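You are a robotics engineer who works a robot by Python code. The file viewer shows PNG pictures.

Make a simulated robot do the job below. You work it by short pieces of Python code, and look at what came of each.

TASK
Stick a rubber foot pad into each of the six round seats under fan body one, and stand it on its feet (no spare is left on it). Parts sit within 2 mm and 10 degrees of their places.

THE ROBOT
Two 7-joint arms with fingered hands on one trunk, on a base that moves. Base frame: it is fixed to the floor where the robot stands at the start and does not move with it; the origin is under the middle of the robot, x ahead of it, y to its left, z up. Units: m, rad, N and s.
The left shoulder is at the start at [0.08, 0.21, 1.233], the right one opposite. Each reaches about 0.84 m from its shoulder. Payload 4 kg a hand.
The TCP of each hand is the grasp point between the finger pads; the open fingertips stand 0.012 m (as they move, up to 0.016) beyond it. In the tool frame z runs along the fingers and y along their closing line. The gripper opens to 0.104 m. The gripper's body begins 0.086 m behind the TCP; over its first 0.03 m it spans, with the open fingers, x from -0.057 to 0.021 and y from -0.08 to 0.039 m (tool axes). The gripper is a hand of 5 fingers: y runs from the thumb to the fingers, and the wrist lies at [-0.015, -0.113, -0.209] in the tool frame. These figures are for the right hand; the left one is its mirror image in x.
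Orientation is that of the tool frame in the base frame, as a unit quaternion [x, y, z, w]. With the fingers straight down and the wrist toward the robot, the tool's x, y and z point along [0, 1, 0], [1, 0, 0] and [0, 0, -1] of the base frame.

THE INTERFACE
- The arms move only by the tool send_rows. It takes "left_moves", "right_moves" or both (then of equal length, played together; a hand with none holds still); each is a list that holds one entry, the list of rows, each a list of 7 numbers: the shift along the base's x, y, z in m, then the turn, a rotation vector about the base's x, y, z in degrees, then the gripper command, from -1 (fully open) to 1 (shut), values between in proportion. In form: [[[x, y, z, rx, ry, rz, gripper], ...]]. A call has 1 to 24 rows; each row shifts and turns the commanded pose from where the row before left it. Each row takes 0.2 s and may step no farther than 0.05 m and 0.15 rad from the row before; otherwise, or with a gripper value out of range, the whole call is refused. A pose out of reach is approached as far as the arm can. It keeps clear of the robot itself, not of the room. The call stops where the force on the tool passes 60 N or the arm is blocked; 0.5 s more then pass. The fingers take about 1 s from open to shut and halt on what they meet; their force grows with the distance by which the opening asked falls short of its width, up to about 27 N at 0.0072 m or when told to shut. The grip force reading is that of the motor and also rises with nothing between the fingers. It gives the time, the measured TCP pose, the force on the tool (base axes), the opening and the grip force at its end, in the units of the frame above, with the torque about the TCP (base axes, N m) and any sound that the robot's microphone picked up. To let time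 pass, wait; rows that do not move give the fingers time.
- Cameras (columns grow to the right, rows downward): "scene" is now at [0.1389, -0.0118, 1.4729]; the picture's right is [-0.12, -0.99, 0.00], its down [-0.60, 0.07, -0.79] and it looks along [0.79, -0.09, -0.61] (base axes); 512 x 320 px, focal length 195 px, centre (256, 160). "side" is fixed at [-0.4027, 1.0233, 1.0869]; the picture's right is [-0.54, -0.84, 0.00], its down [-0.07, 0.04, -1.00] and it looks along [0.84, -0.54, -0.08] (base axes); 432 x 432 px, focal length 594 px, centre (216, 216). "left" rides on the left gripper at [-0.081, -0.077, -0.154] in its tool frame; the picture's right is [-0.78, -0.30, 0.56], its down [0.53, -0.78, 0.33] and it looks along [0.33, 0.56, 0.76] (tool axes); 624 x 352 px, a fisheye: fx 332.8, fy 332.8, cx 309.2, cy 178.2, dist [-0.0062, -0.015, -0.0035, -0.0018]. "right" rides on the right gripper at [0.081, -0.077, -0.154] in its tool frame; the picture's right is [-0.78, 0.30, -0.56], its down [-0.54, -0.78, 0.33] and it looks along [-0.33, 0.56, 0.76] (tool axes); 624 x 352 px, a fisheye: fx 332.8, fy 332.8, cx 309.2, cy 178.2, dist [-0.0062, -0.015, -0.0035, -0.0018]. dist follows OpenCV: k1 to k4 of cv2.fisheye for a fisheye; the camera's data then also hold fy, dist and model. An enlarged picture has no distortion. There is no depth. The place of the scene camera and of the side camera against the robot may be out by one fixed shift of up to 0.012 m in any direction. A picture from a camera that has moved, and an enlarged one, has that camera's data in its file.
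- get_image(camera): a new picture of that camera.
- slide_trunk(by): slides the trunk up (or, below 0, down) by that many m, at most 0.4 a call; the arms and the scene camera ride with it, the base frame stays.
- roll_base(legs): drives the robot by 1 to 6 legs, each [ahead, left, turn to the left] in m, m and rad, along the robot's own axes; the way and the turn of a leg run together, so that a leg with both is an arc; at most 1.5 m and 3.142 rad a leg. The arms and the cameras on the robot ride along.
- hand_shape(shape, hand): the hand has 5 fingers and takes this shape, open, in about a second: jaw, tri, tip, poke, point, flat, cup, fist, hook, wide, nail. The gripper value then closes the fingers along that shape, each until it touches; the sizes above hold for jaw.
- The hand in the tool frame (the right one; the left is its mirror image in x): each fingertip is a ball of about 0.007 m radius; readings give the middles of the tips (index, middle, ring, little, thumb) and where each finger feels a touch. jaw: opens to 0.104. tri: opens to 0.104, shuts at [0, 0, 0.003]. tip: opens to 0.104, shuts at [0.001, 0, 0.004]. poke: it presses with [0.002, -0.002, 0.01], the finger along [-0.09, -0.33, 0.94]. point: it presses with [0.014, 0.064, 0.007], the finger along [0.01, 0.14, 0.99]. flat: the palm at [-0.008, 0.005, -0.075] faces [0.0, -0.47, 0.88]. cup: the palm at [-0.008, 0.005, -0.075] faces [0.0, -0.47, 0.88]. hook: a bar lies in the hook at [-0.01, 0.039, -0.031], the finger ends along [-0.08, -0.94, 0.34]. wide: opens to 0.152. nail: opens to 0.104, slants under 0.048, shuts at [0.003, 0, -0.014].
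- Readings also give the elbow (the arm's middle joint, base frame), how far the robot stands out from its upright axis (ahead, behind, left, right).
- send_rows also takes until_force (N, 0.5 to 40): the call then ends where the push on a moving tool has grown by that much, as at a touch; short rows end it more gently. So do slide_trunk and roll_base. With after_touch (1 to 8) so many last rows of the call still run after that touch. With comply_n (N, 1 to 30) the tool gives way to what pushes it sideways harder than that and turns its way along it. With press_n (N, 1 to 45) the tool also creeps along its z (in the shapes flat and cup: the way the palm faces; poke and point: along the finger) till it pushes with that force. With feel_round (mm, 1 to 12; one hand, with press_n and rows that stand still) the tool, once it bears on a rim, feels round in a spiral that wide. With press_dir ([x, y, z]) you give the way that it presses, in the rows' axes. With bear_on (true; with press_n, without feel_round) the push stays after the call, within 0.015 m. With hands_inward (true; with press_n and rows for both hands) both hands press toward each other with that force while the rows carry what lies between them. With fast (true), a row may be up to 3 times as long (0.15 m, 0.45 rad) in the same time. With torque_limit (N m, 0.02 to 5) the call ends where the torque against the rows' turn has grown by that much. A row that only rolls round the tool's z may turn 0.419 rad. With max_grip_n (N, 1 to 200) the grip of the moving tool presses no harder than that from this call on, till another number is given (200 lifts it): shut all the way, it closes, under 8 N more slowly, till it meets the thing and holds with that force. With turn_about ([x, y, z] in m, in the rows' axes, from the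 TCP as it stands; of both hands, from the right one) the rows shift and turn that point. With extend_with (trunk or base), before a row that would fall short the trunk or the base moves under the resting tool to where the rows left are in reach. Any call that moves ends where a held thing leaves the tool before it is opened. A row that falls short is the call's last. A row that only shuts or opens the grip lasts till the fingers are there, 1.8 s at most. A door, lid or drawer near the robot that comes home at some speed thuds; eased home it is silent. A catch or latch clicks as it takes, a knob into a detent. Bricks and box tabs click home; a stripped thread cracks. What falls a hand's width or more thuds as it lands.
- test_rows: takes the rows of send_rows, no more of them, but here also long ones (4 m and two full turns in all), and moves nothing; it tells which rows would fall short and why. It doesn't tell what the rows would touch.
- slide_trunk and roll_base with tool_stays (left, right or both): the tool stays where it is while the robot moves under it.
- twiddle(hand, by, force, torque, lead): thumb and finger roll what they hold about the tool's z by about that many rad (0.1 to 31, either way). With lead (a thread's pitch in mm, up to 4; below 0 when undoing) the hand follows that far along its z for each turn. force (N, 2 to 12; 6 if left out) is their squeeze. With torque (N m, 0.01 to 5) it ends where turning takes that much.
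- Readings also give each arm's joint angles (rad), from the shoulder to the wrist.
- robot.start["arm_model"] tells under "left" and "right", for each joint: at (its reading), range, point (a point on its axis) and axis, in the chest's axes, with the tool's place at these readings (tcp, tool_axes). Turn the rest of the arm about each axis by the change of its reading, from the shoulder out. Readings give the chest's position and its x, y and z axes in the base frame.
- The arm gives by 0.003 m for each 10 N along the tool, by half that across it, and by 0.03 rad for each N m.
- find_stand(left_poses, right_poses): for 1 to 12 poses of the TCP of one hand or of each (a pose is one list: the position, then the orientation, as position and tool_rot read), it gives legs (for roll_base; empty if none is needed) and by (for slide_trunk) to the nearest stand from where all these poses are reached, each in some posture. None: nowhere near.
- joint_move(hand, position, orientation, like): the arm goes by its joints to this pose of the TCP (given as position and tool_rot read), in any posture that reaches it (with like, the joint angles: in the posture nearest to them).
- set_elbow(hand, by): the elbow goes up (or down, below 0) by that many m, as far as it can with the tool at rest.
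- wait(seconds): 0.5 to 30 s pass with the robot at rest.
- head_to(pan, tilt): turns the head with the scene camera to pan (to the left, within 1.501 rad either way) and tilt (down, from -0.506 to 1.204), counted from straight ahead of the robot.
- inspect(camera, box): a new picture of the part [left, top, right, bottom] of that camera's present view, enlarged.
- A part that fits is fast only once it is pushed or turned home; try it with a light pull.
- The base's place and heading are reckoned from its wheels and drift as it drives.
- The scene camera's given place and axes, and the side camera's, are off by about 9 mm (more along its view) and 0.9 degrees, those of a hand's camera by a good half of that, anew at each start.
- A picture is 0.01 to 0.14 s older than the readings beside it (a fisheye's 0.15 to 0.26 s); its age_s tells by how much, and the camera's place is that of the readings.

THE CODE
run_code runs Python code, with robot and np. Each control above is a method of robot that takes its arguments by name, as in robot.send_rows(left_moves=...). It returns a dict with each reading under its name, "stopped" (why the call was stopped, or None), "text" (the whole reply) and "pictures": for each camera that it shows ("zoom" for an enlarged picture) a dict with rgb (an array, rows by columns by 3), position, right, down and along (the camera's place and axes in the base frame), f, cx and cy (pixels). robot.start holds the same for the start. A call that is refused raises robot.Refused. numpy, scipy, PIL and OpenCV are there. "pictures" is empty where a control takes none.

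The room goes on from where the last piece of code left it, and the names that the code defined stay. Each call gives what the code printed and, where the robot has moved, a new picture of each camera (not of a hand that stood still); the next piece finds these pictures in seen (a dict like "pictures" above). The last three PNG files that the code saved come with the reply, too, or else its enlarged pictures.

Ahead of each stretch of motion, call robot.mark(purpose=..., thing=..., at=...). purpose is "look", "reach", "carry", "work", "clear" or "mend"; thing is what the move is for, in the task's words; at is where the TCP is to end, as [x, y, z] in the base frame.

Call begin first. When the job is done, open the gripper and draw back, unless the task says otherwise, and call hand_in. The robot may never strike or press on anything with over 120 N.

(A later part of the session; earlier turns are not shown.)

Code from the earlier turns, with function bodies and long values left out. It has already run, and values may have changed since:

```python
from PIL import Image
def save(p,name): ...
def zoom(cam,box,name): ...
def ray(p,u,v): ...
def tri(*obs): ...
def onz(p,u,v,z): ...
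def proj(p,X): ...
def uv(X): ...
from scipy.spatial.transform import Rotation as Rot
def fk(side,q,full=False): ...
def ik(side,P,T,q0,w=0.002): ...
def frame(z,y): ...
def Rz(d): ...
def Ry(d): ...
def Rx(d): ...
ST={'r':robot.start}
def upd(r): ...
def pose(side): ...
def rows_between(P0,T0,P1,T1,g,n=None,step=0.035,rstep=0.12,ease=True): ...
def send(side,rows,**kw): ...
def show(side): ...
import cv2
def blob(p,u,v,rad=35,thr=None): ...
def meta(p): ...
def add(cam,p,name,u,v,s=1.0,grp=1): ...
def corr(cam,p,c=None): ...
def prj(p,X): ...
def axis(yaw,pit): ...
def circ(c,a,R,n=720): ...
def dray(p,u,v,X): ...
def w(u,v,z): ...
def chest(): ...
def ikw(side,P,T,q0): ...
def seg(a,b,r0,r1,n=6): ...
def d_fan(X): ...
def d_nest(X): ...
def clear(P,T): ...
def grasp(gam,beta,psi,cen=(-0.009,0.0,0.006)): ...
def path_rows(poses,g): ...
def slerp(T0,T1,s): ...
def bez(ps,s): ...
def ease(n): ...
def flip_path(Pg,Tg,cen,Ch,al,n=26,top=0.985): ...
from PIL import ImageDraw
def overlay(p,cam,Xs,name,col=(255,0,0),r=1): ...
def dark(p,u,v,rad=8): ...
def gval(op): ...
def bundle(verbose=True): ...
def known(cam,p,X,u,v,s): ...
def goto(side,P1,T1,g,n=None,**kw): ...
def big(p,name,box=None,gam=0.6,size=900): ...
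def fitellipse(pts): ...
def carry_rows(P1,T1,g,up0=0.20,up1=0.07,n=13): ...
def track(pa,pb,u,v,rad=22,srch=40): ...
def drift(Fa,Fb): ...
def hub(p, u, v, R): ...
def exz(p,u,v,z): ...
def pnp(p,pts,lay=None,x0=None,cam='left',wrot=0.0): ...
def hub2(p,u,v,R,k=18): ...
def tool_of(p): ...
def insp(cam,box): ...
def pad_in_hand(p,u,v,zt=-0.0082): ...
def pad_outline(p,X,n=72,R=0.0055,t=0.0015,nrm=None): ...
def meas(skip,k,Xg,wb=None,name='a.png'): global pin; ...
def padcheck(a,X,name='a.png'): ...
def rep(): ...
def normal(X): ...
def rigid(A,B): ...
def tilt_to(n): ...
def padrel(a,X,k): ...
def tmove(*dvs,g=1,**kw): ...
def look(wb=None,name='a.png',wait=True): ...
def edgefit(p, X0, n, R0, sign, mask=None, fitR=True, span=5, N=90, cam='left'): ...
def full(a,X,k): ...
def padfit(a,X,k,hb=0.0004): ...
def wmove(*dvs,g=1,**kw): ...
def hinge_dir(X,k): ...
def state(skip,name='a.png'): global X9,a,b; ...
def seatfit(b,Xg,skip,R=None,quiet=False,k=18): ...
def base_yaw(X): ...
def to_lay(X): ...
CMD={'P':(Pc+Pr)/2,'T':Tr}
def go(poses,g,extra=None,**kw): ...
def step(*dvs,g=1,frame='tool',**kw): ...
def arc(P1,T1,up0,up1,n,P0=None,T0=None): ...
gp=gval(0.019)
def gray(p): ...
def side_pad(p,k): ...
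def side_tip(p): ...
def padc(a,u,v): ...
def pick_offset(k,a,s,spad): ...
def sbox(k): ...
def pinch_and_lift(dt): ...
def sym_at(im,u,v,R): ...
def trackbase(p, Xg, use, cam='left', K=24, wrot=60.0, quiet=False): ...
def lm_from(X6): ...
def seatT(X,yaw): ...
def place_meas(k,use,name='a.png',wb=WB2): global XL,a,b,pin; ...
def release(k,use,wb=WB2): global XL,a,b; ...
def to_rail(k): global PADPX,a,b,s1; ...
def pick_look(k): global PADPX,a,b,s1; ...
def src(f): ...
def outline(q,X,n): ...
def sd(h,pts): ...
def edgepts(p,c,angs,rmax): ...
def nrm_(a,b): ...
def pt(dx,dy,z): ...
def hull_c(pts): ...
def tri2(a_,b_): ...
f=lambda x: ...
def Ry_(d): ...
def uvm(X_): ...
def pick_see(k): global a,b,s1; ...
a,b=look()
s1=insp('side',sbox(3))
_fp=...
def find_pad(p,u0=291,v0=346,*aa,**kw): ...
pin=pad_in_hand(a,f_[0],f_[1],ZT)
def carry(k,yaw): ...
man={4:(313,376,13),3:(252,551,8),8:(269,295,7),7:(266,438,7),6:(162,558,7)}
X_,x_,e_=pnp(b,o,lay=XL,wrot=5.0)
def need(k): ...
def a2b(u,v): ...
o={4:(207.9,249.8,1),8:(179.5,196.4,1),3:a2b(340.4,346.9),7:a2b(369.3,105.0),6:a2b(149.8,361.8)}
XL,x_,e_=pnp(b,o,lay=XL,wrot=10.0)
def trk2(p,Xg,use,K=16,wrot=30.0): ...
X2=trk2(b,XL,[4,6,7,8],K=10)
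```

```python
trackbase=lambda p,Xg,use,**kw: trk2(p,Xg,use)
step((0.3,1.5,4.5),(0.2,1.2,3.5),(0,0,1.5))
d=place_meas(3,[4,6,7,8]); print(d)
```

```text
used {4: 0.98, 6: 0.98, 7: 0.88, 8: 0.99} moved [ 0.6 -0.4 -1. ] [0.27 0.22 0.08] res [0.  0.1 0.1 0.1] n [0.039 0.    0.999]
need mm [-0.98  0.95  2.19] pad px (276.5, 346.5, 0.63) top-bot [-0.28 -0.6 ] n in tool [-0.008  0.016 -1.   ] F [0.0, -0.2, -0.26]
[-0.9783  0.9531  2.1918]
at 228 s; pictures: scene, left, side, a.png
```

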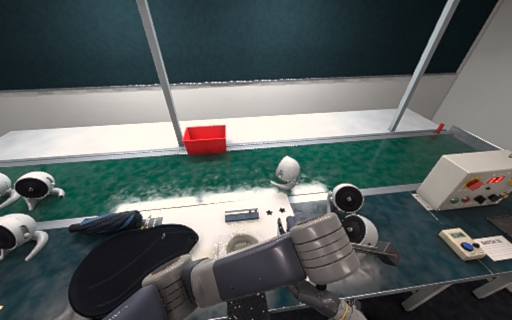

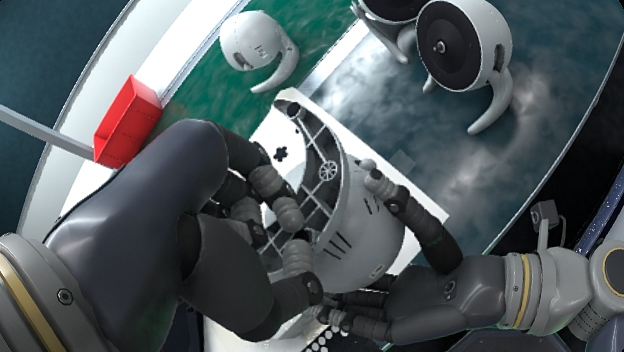

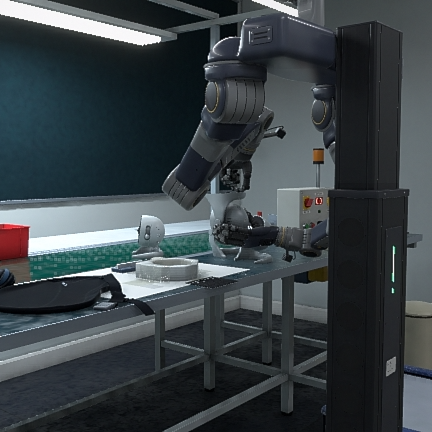

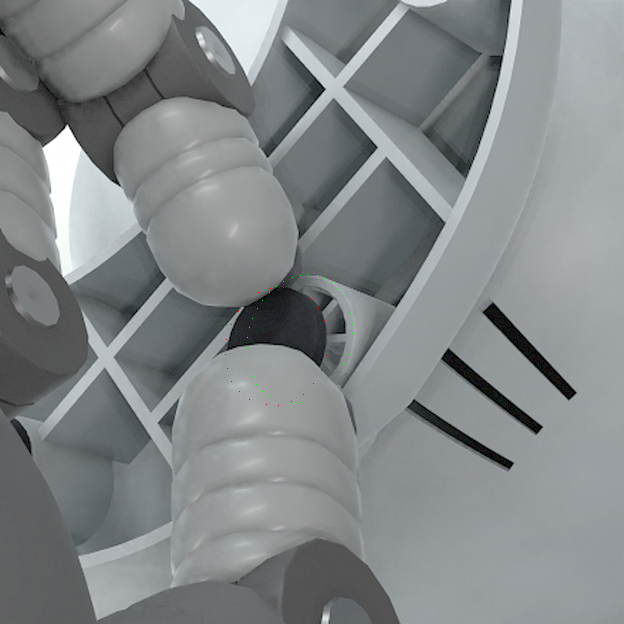

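```python
step((-0.8,0.8,0.8))
d=place_meas(3,[4,6,7,8],name='c.png'); print(d, ST['r'].get('left_touch'))
if np.hypot(d[0],d[1])<0.6 and d[2]<1.7:
    robot.mark(purpose='clear',thing='rubber foot pad',at=[float(x) for x in CMD['P']+[0,0,0.007]])
    print(release(3,[4,6,7,8]))
```

```text
used {4: 0.98, 6: 0.88, 7: 0.89, 8: 0.98} moved [ 1.   0.  -0.2] [0.25 0.4  0.18] res [0.1 0.1 0.  0.1] n [ 0.046 -0.004  0.999]
need mm [-0.44  1.35  1.88] pad px (276.5, 346.5, 0.58) top-bot [-0.3 -0.5] n in tool [-0.014  0.021 -1.   ] F [-0.03, -0.31, -0.04]
[-0.4391  1.3457  1.8831] [[-0.002, 0.003, -0.0077], None, None, None, [-0.0012, -0.0072, -0.0084]]
at 229 s; pictures: scene, side, c.png
```

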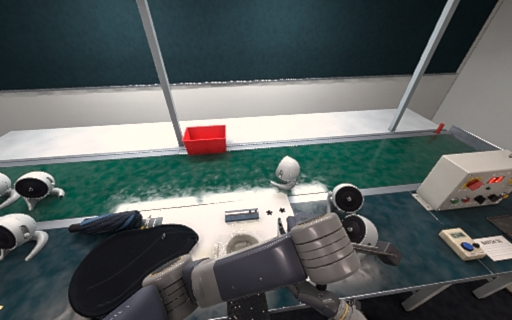

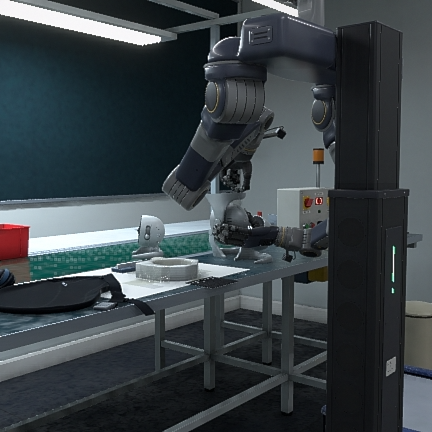

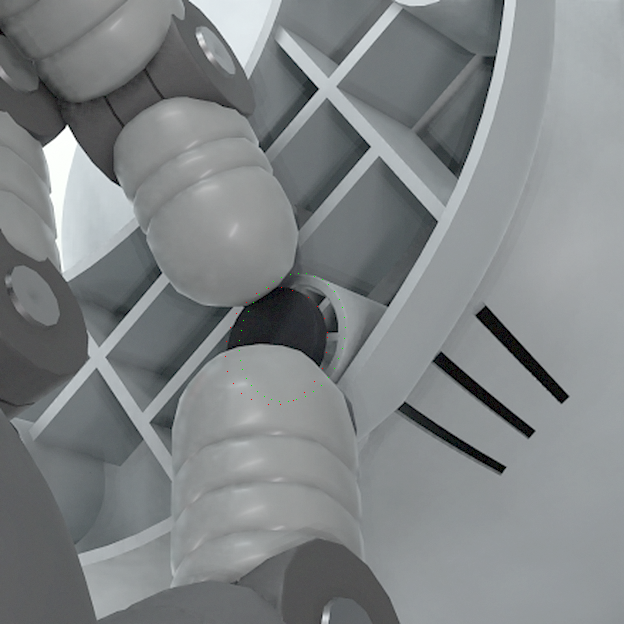

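```python
trackbase=lambda p,Xg,use,**kw: trk2(p,Xg,use,wrot=150.)
step((-0.3,1.2,0.4))
d=place_meas(3,[4,6,7,8],name='c.png'); print(d, ST['r'].get('left_touch'))
if np.hypot(d[0],d[1])<0.7 and d[2]<1.8:
    robot.mark(purpose='clear',thing='rubber foot pad',at=[float(x) for x in CMD['P']+[0,0,0.007]])
    print(release(3,[4,6,7,8]))
```

```text
used {6: 0.93, 7: 0.95, 8: 0.96} moved [ 1.  -4.8  1.3] [0.07 0.06 0.04] res [0.3 0.6 0.4] n [ 0.047 -0.005  0.999]
need mm [-4.55  0.07  0.57] pad px (277.0, 346.5, 0.57) top-bot [-0.34 -0.51] n in tool [-0.014  0.022 -1.   ] F [0.15, 0.07, 0.36]
[-4.5511  0.0677  0.565 ] [[-0.0021, 0.0033, -0.0076], None, None, None, [-0.0012, -0.0069, -0.0088]]
at 230 s; pictures: scene, side, c.png
```

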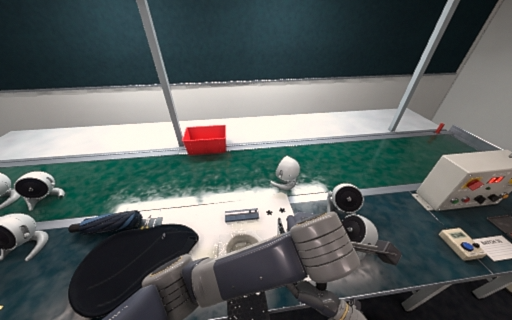

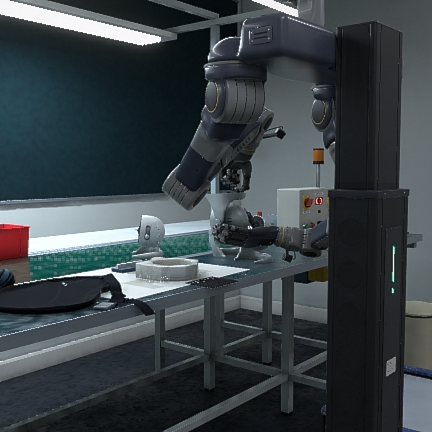

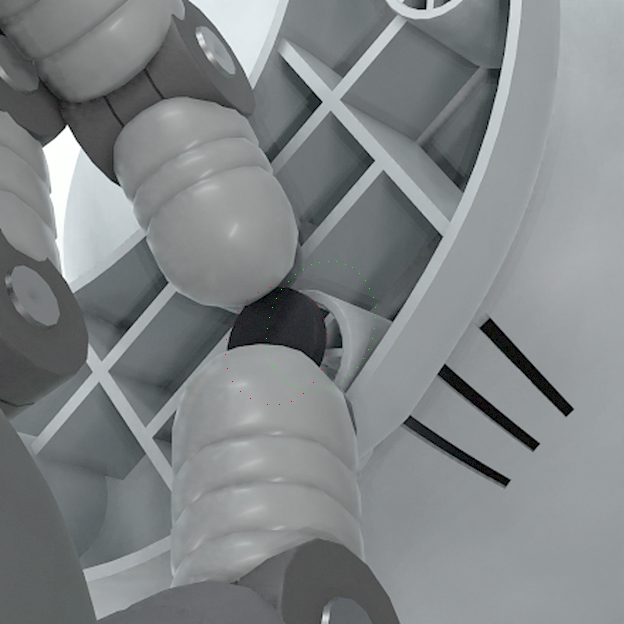

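```python
def trk3(p,Xg,use,K=22,wrot=100.0):
    q=corr('left',p); im=cv2.GaussianBlur(gray(p),(0,0),0.8); n=normal(Xg[:6])
    def R_of(i,c): return int(np.clip(np.linalg.norm(prj(q,circ(Xg[i],n+1e-7,0.0055 if i<6 else 0.0036,24))-c,axis=1).min(),7,30))
    i0=use[0]; c=prj(q,Xg[i0]); R_=R_of(i0,c); u,v=np.round(c).astype(int)
    M=np.array([[sym_at(im,u+a_,v+b_,R_) for a_ in range(-K,K+1)] for b_ in range(-K,K+1)]); j,i_=np.unravel_index(M.argmax(),M.shape)
    o={i0:hub(p,int(u+i_-K),int(v+j-K),R_)}; 
    o_,d_=ray(q,*o[i0][:2]); sh=o_+d_*np.linalg.norm(Xg[i0]-o_)-Xg[i0]
    for i in use[1:]:
        c=prj(q,Xg[i]+sh); h=hub(p,int(round(c[0])),int(round(c[1])),R_of(i,c))
        if h[2]>0.85 and np.hypot(h[0]-c[0],h[1]-c[1])<5: o[i]=h
    X,x,e=pnp(p,o,lay=Xg,wrot=wrot); res=np.abs(e[:-3]).reshape(-1,2).max(1)
    print('used',{i:round(float(h[2]),2) for i,h in o.items()},'moved',(x[:3]*1000).round(1),np.degrees(x[3:]).round(2),'res',res.round(1),'n',normal(X[:6]).round(3))
    return X
trackbase=lambda p,Xg,use,**kw: trk3(p,Xg,use)
XL=XL-np.array([1,-4.8,1.3])/1000
XL=trk3(b,XL,[4,6,7,8]); print(need(3),prj(corr('left',a),XL[[7,6,3]]))
def overlay(k,name='a.png'):
    big(a,name,size=624); im=Image.open(name); dr_=ImageDraw.Draw(im); n=normal(XL[:6]); P,T=tool_of(a)
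    for x,y in prj(corr('left',a),circ(XL[k]+n*0.0004,n+1e-7,0.00627,120)): dr_.point((x,y),fill=(0,255,0))
    for x,y in pad_outline(a,P+T@pin,nrm=-T[:,2]+1e-6): dr_.point((x,y),fill=(255,0,0))
    im.crop((160,220,420,480)).resize((780,780),Image.LANCZOS).save(name)
overlay(3)
```

```text
used {4: 0.98, 6: 0.96, 7: 0.89, 8: 0.98} moved [ 0.3 -0.8  0.4] [-0.    0.01  0.02] res [0.1 0.  0.1 0. ] n [ 0.047 -0.005  0.999]
[-0.5074 -0.5463  1.4468] [[330.1537  99.63  ]
 [ 99.4776 370.3421]
 [297.2816 353.5043]]
at 230 s; pictures: a.png
```

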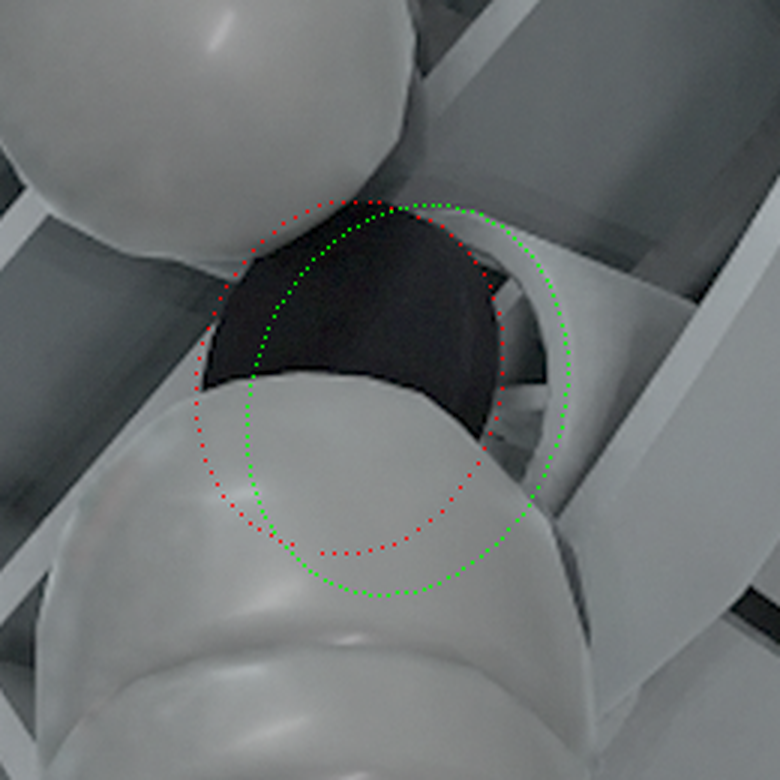

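```python
step((-0.8,-1.2,0.4))
d=place_meas(3,[4,6,7,8],name='c.png'); print(d, ST['r'].get('left_touch')); overlay(3,'c.png')
if np.hypot(d[0]-0.3,d[1]-0.4)<0.6 and d[2]<1.8:
    robot.mark(purpose='clear',thing='rubber foot pad',at=[float(x) for x in CMD['P']+[0,0,0.007]])
    print(release(3,[4,6,7,8]))
```

```text
used {4: 0.98, 8: 0.99} moved [-1.9 -0.4 -0.4] [-0.    0.01 -0.02] res [0. 0.] n [ 0.047 -0.005  0.999]
need mm [ 0.48 -0.18 -0.17] pad px (278.0, 346.5, 0.69) top-bot [-0.3  -0.56] n in tool [-0.015  0.024 -1.   ] F [0.08, -0.14, -0.24]
[ 0.4754 -0.1765 -0.1656] [[-0.0028, 0.0032, -0.0084], None, None, None, [-0.002, -0.0073, -0.0091]]
at 232 s; pictures: scene, side, c.png
```

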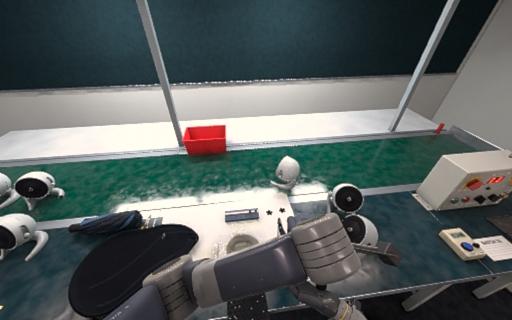

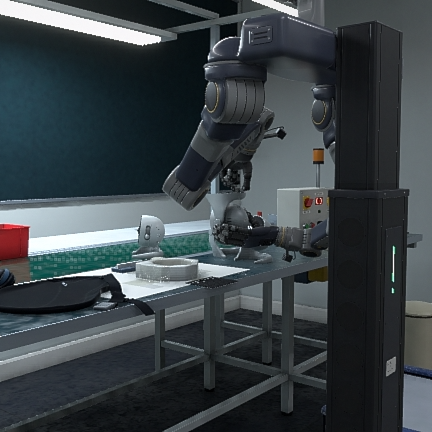

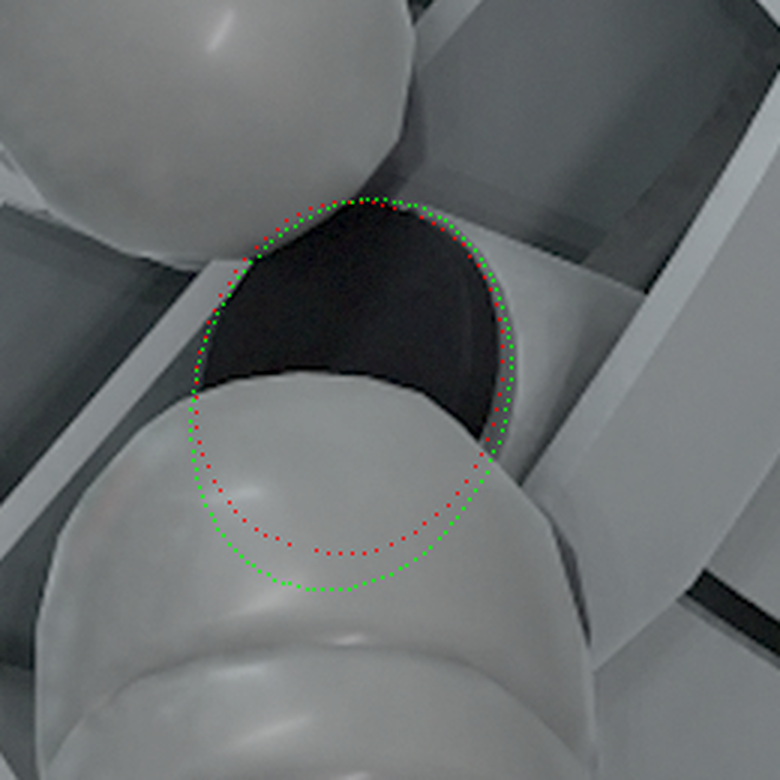

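```python
robot.mark(purpose='clear',thing='rubber foot pad',at=[float(x) for x in CMD['P']+[0,0,0.007]])
print(release(3,[4,6,7,8]))
```

```text
used {4: 0.98, 6: 0.99, 7: 0.94, 8: 0.99} moved [ 1.6  2.5 -0.7] [-0.06 -0.07  0.08] res [0.1 0.1 0.1 0.1] n [ 0.046 -0.004  0.999]
pad-seat [-0.55 -0.02] (top [-0.6  -0.04] bot [-0.5  0. ] coarse [-0.57 -0.04] ) seat in tool [-0.4 -3.1  0.5] tilt 2.65 px (317.9, 355.5)
(array([-0.5478, -0.0177]), array([-0.3513, -3.1075,  0.476 ]))
at 234 s; pictures: scene, left, side, a.png
```

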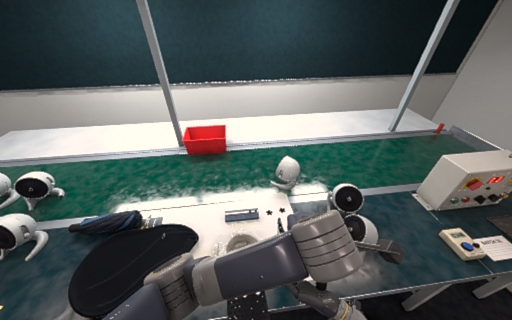

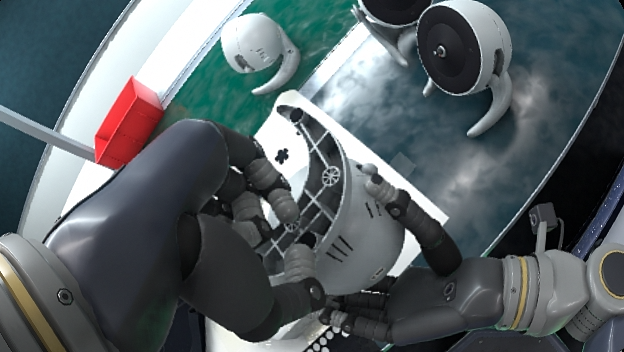

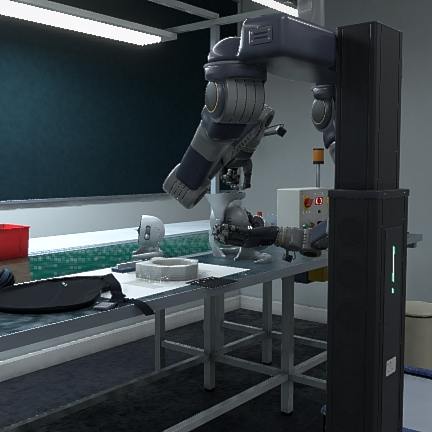

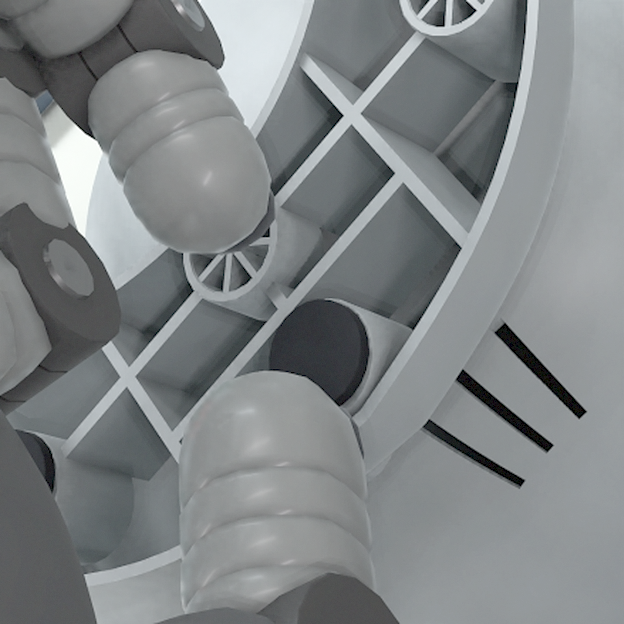

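```python
s0=insp('side',sbox(4)); big(s0,'c.png',(170,130,410,310),size=960)
pick_look=pick_see
to_rail(4); show('left'); print(CMD['P'])
```

```text
px 263.1 349.5 at z=-8.3: [ 0.39 -3.4  -8.3 ]
left {'position': [1.2342, 0.2521, 0.7993], 'tool_rot': [0.589, 0.808, 0.002, -0.003], 'wrist_force': [0.2, -0.2, 0.0], 'mean force': [0.52, -0.04, -0.32], 'ft_torque': [-0.01, 0.02, -0.01], 'opening': 0.0188, 'grip_force': 0.0, 'shape': 'nail', 'fingertips': [[-0.0031, 0.0176, -0.014], [0.0082, -0.0028, -0.0463], [0.0254, -0.0068, -0.057], [0.0361, -0.0077, -0.0614], [-0.0017, -0.0173, -0.0151]], 'joint angles': [-0.22, 0.902, -0.817, 0.696, 0.115, -0.983, 0.897], 'elbow': [0.8464, 0.3573, 1.0299]}
[1.2368 0.2519 0.7983]
at 238 s; pictures: scene, left, side, c.png, a.png, b.png
```

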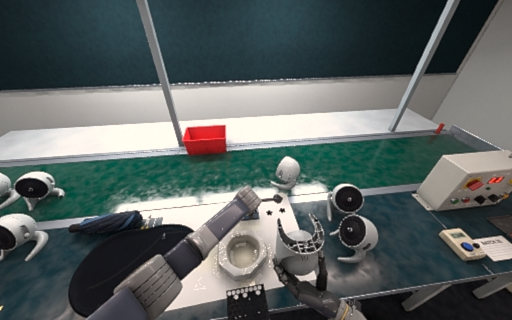

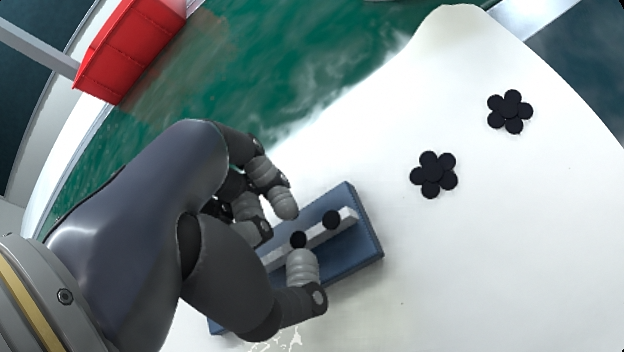

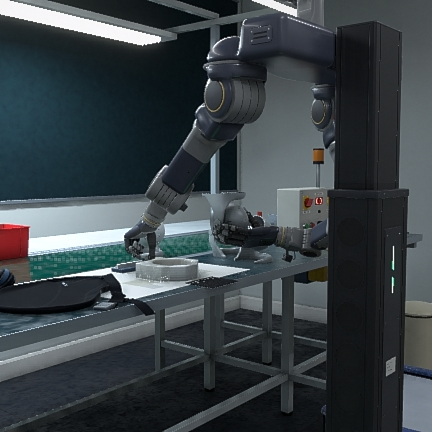

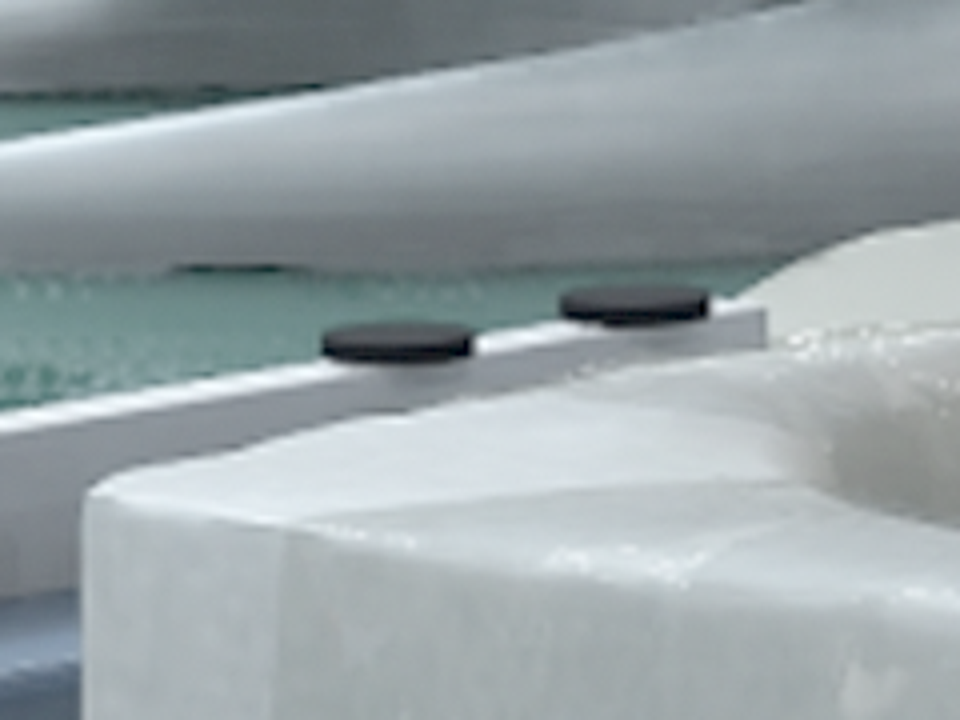

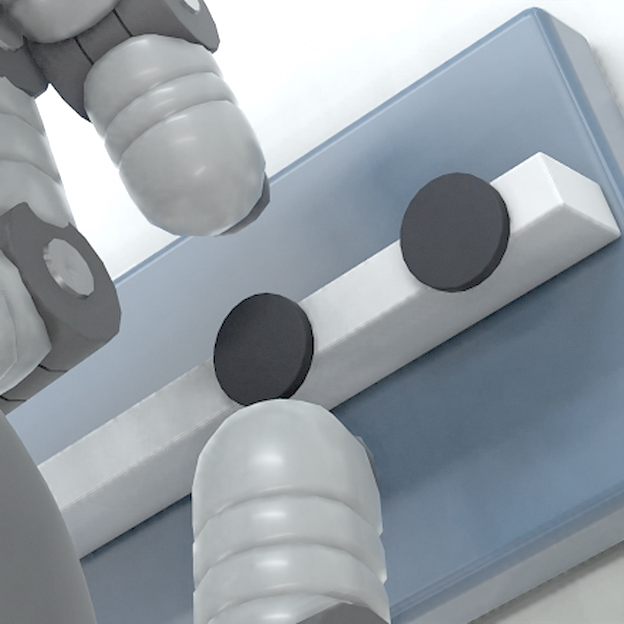

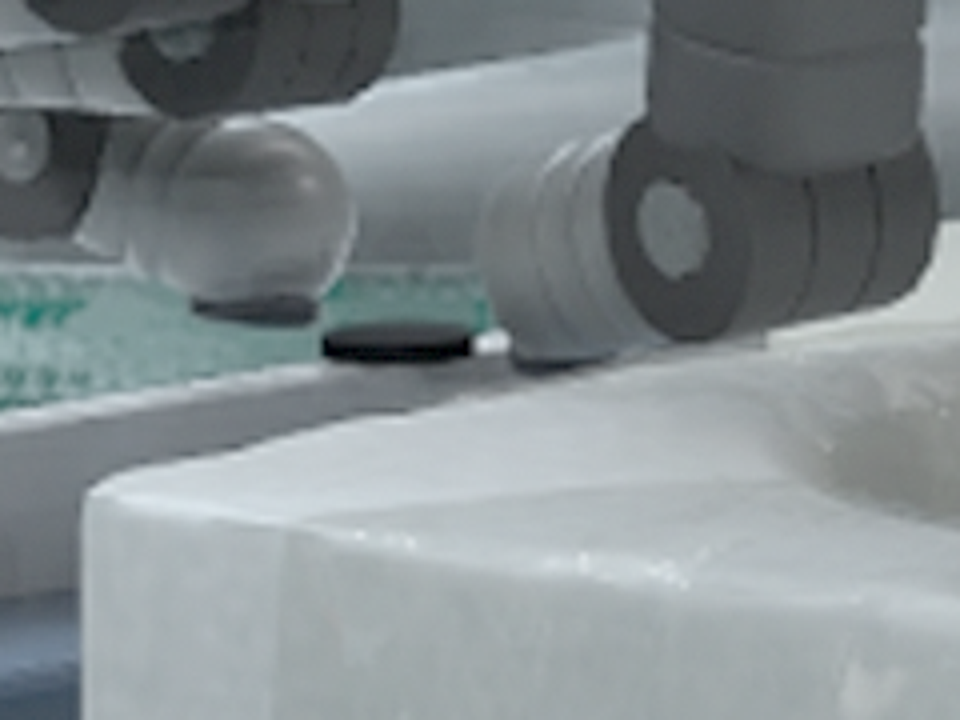

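```python
pp=pad_in_hand(a,263.1,349.5,-0.0067)*1000; tg=np.array([-0.7,-2.3,-8.15]); mv=pp-tg; print(pp,mv)
step(tuple(mv),g=gp)
pick_see(4); show('left')
```

```text
[ 1.3275 -2.5653 -6.7   ] [ 2.0275 -0.2653  1.45  ]
px 275.5 336.0 at z=-8.3: [-1.36 -2.85 -8.3 ]
left {'position': [1.2336, 0.254, 0.7979], 'tool_rot': [0.589, 0.808, 0.002, -0.003], 'wrist_force': [-0.9, -0.1, 1.1], 'mean force': [-0.15, 0.18, 0.24], 'ft_torque': [0.0, -0.02, -0.01], 'opening': 0.0188, 'grip_force': 0.1, 'shape': 'nail', 'fingertips': [[-0.0031, 0.0176, -0.014], [0.0082, -0.0028, -0.0463], [0.0254, -0.0068, -0.057], [0.0361, -0.0077, -0.0614], [-0.0017, -0.0173, -0.0151]], 'joint angles': [-0.213, 0.895, -0.817, 0.705, 0.113, -0.983, 0.894], 'elbow': [0.8461, 0.3599, 1.0328]}
at 239 s; pictures: scene, side, a.png, b.png
```

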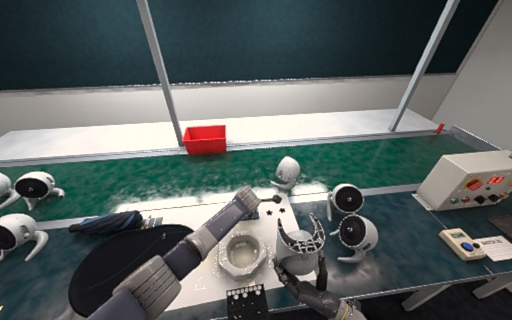

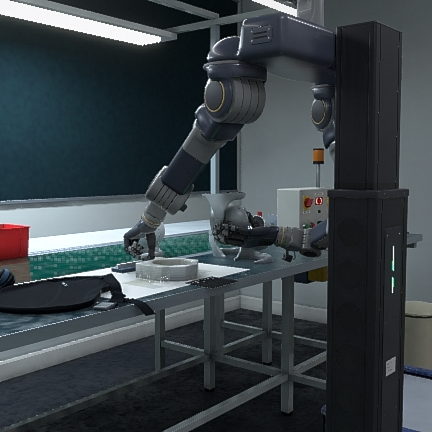

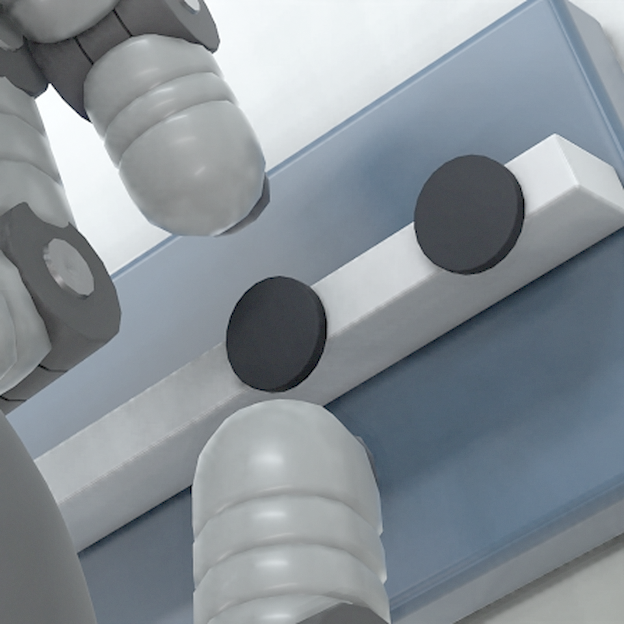

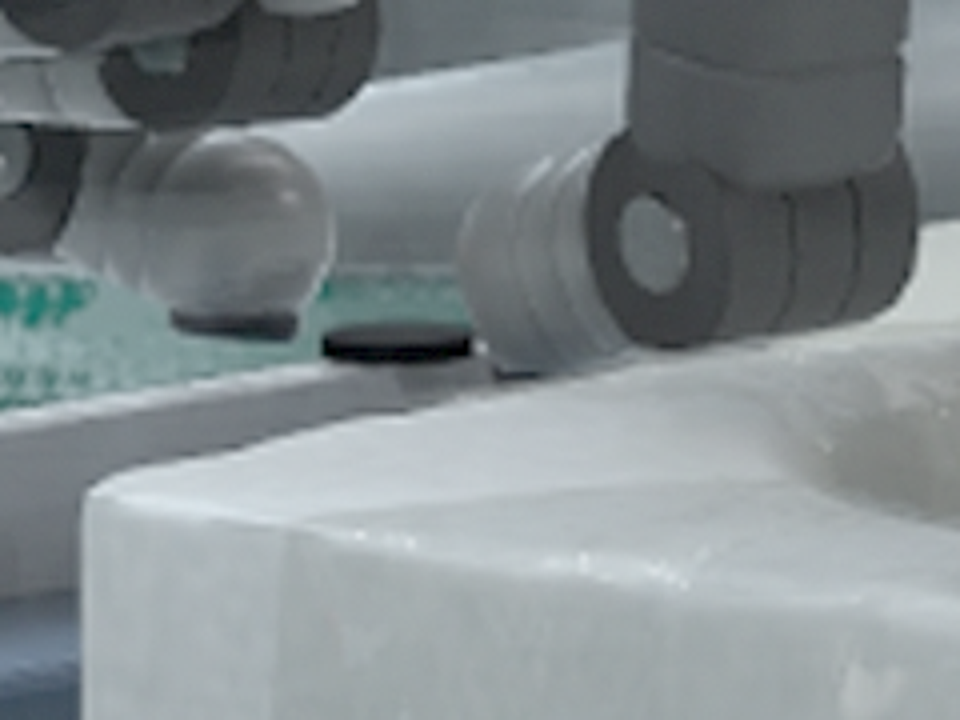

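```python
sb_=s1
step((-0.3,0,0.6),g=gp)
u_,v_=pick_see(4); t_=track(sb_,s1,333,191,rad=16,srch=10); print(t_)
dzm=(t_[1] if abs(t_[1])<20 else t_[1]-191)/3.55; print('sank',dzm)
def pinch(nx):
    global a,b,s1,CPK
    r=step((0,0,0),g=1,max_grip_n=4); print(r['left_opening'],r.get('left_touch'),r['left_fingertips'][0],r['left_fingertips'][4])
    CPK=CMD['P'].copy()
    if 0.002<r['left_opening']<0.009:
        robot.mark(purpose='carry',thing='rubber foot pad',at=[float(x) for x in XL[nx]])
        step((0,0,-3),(0,0,-6))
    a,b=look(); show('left'); print(_fp(a,290,342))
if 0.25<dzm<1.1 and 255<u_<285: pinch(2)
```

```text
px 266.2 335.1 at z=-8.3: [-0.41 -2.26 -8.3 ]
[1.11 3.01 0.97]
sank 0.847887323943662
0.0058 [[-0.0029, 0.0037, -0.0079], None, None, None, [-0.0029, -0.0066, -0.0096]] [-0.0042, 0.0085, -0.0146] [-0.0025, -0.0124, -0.016]
left {'position': [1.2342, 0.2537, 0.8065], 'tool_rot': [0.589, 0.808, 0.002, -0.003], 'wrist_force': [0.4, 1.0, -0.9], 'mean force': [-0.24, 0.03, 0.28], 'ft_torque': [-0.02, 0.02, 0.0], 'opening': 0.0051, 'grip_force': 3.2, 'shape': 'nail', 'fingertips': [[-0.0043, 0.0086, -0.0126], [0.0078, -0.0042, -0.0532], [0.0249, -0.0063, -0.0606], [0.0358, -0.0068, -0.0668], [-0.0025, -0.0124, -0.016]], 'touch': [[-0.0022, 0.0035, -0.0084], None, None, None, [-0.0036, -0.007, -0.0084]], 'joint angles': [-0.206, 0.899, -0.813, 0.731, 0.117, -1.011, 0.887], 'elbow': [0.8476, 0.3613, 1.0337]}
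(np.float64(278.0), np.float64(350.5), 0.81)
at 243 s; pictures: scene, left, side, b.png, a.png
```

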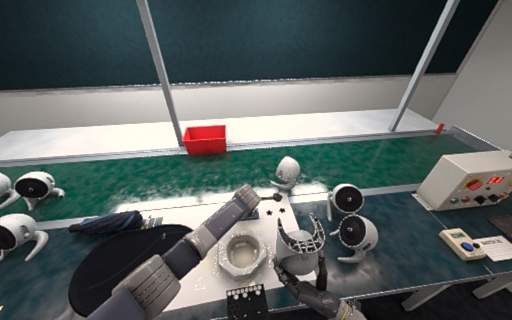

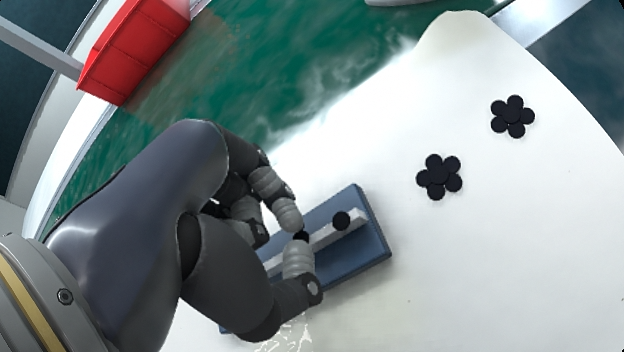

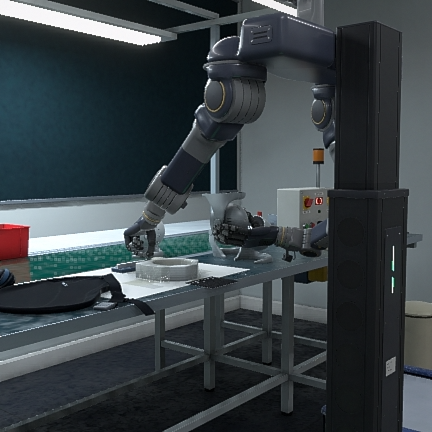

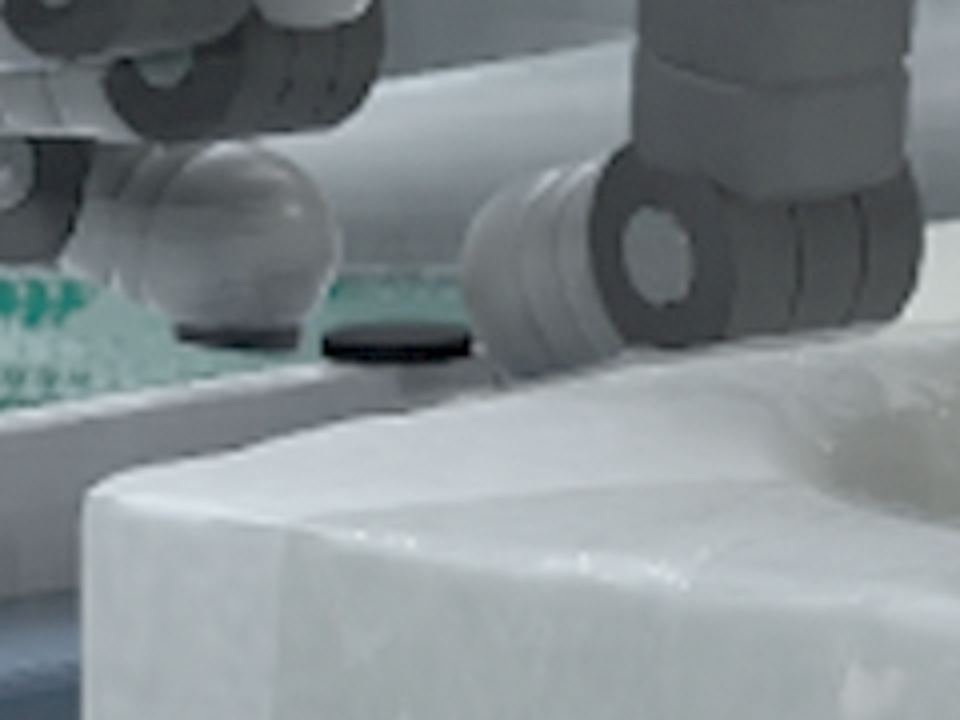

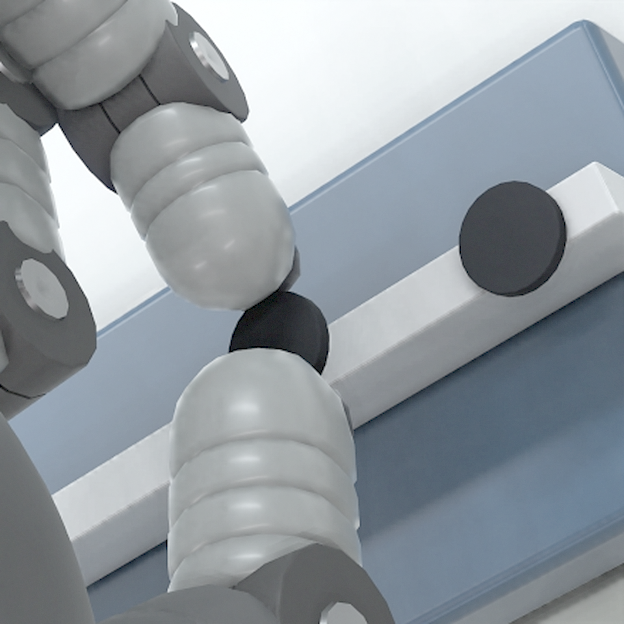

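```python
SREF=s1; PICKC=CPK+np.array([0,0,0.0003]); PICKK=4
HOLD=[278,349]; ZT=-0.0082; pin=pad_in_hand(a,278,350,ZT)
# take the tracker's tilt drift out of the stored base pose
n_=normal(XL[:6]); nt=np.array([0.025,0.0,1.0]); nt/=np.linalg.norm(nt)
Rf=Rot.from_rotvec(np.cross(n_,nt)).as_matrix(); XL=(XL-XL[2])@Rf.T+XL[2]
carry(2,-45)
XLs=XL.copy()
d=place_meas(2,[4,6,7,8],name='c.png'); print(d); overlay(2); big(b,'b.png',size=936)
```

```text
None 0.0034
used {4: 0.99, 7: 0.97, 8: 0.99} moved [ 0.  -0.6  1.3] [ 0.    0.09 -0.12] res [0.2 0.2 0.3] n [ 0.027 -0.     1.   ]
need mm [ 3.11  2.69 13.09] pad px (293.5, 349.5, 0.68) top-bot [-0.05 -0.72] n in tool [ 0.     0.005 -1.   ] F [0.48, 0.03, 0.64]
[ 3.1052  2.6928 13.0892]
at 247 s; pictures: scene, left, side, c.png, a.png, b.png
```

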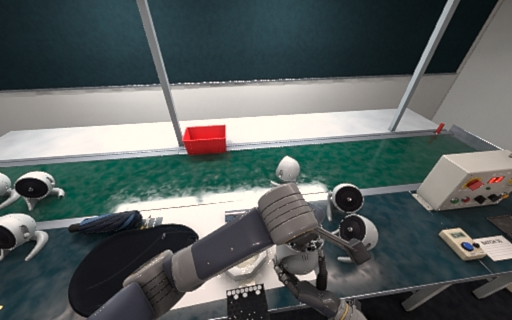

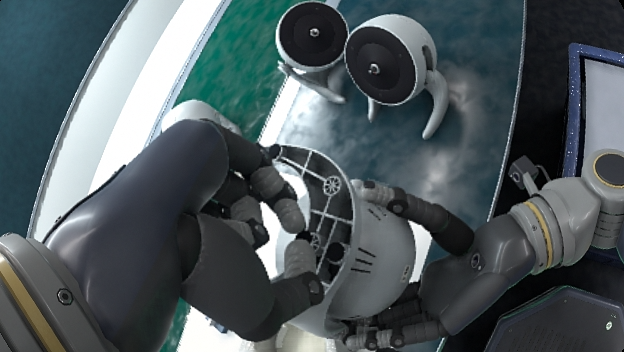

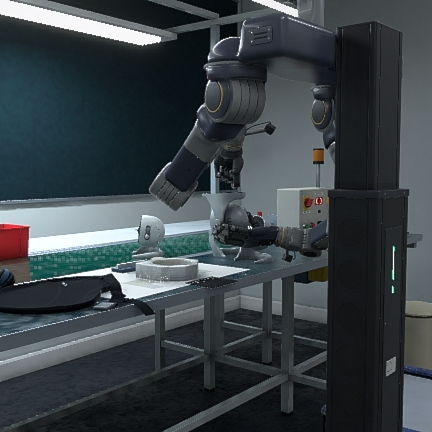

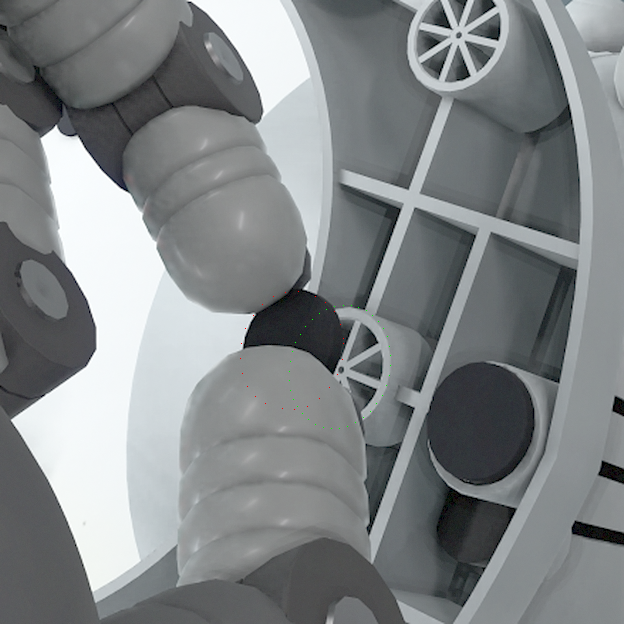

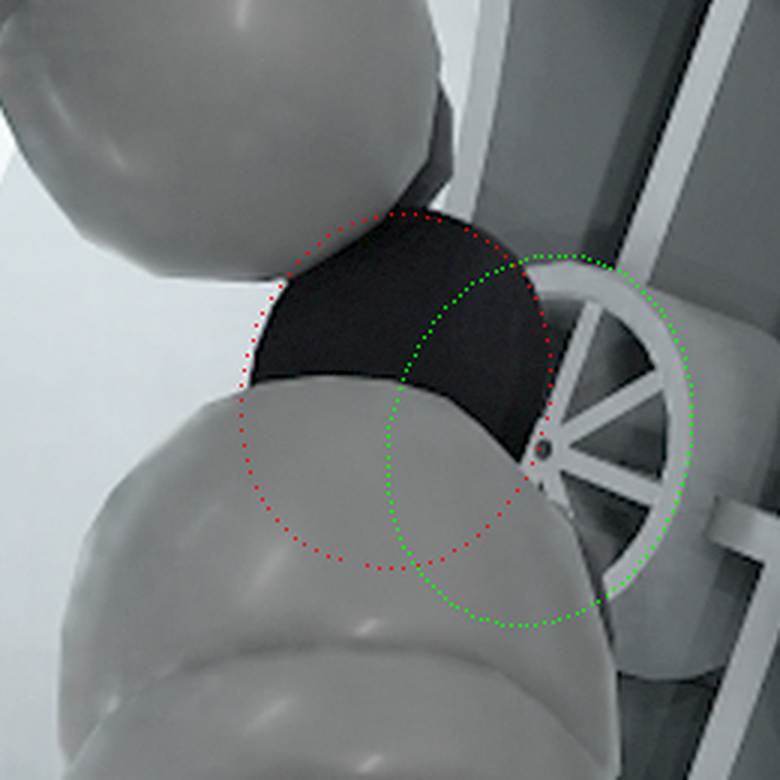

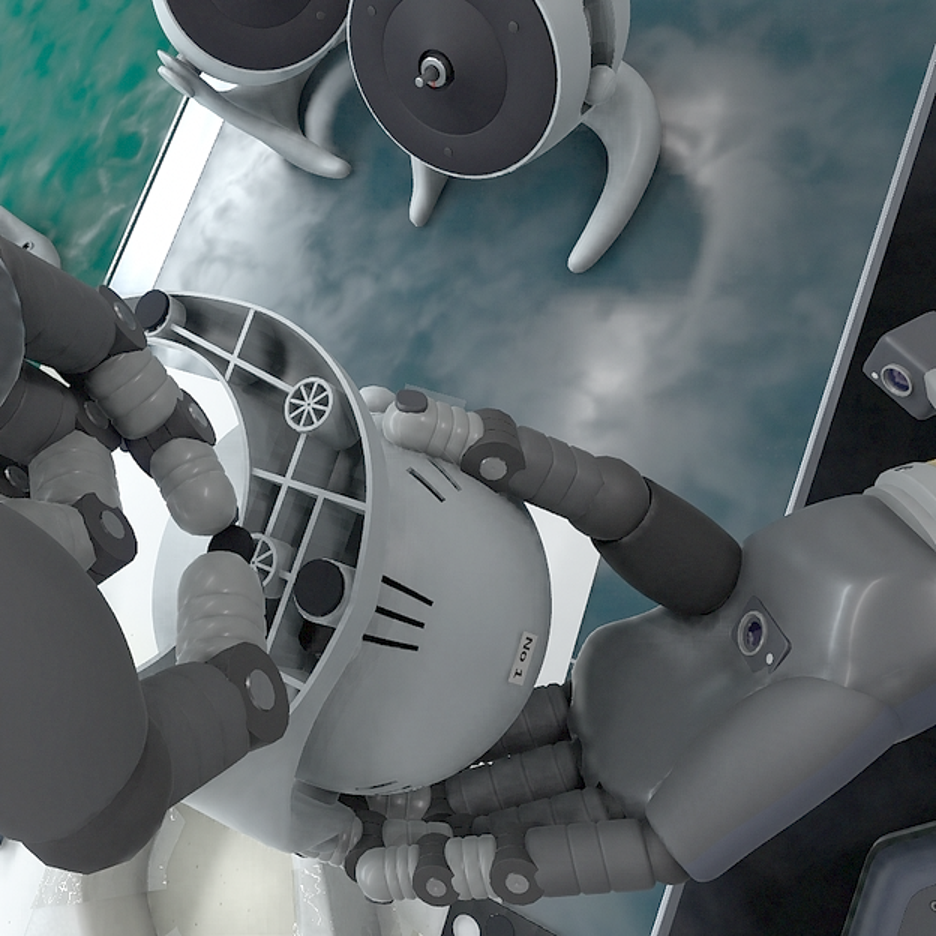

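```python
tc=ST['r']['left_touch']; print(tc); ZT=(tc[0][2]+tc[4][2])/2+0.0001; HOLD=[292,347]; print(ZT)
dz0=(ZT+0.0082)*1000
mv=d-dz0*np.array([0.53,0.5,1]); print(mv)
step((mv[0]*0.5,mv[1]*0.5,4.5),(mv[0]*0.35,mv[1]*0.4,3.5),(0,0,mv[2]-8-2.6))
d=place_meas(2,[4,7,8],name='c.png'); print(d,ST['r']['left_touch']); overlay(2)
```

```text
[[-0.0023, 0.003, -0.007], None, None, None, [-0.0032, -0.0076, -0.008]]
-0.0073999999999999995
[ 2.6812  2.2928 12.2892]
used {4: 0.99} moved [ 8.2 -0.1  6.3] [ 0.  0. -0.] res [0.] n [ 0.027 -0.     1.   ]
need mm [ 3.38  7.04 -4.23] pad px (292.0, 348.5, 0.58) top-bot [-0.22 -0.68] n in tool [-0.     0.005 -1.   ] F [-0.23, -0.32, -0.38]
[ 3.3794  7.0432 -4.2304] [[-0.0031, 0.0027, -0.0068], None, None, None, [-0.0043, -0.0075, -0.0079]]
at 248 s; pictures: scene, left, side, c.png, a.png
```

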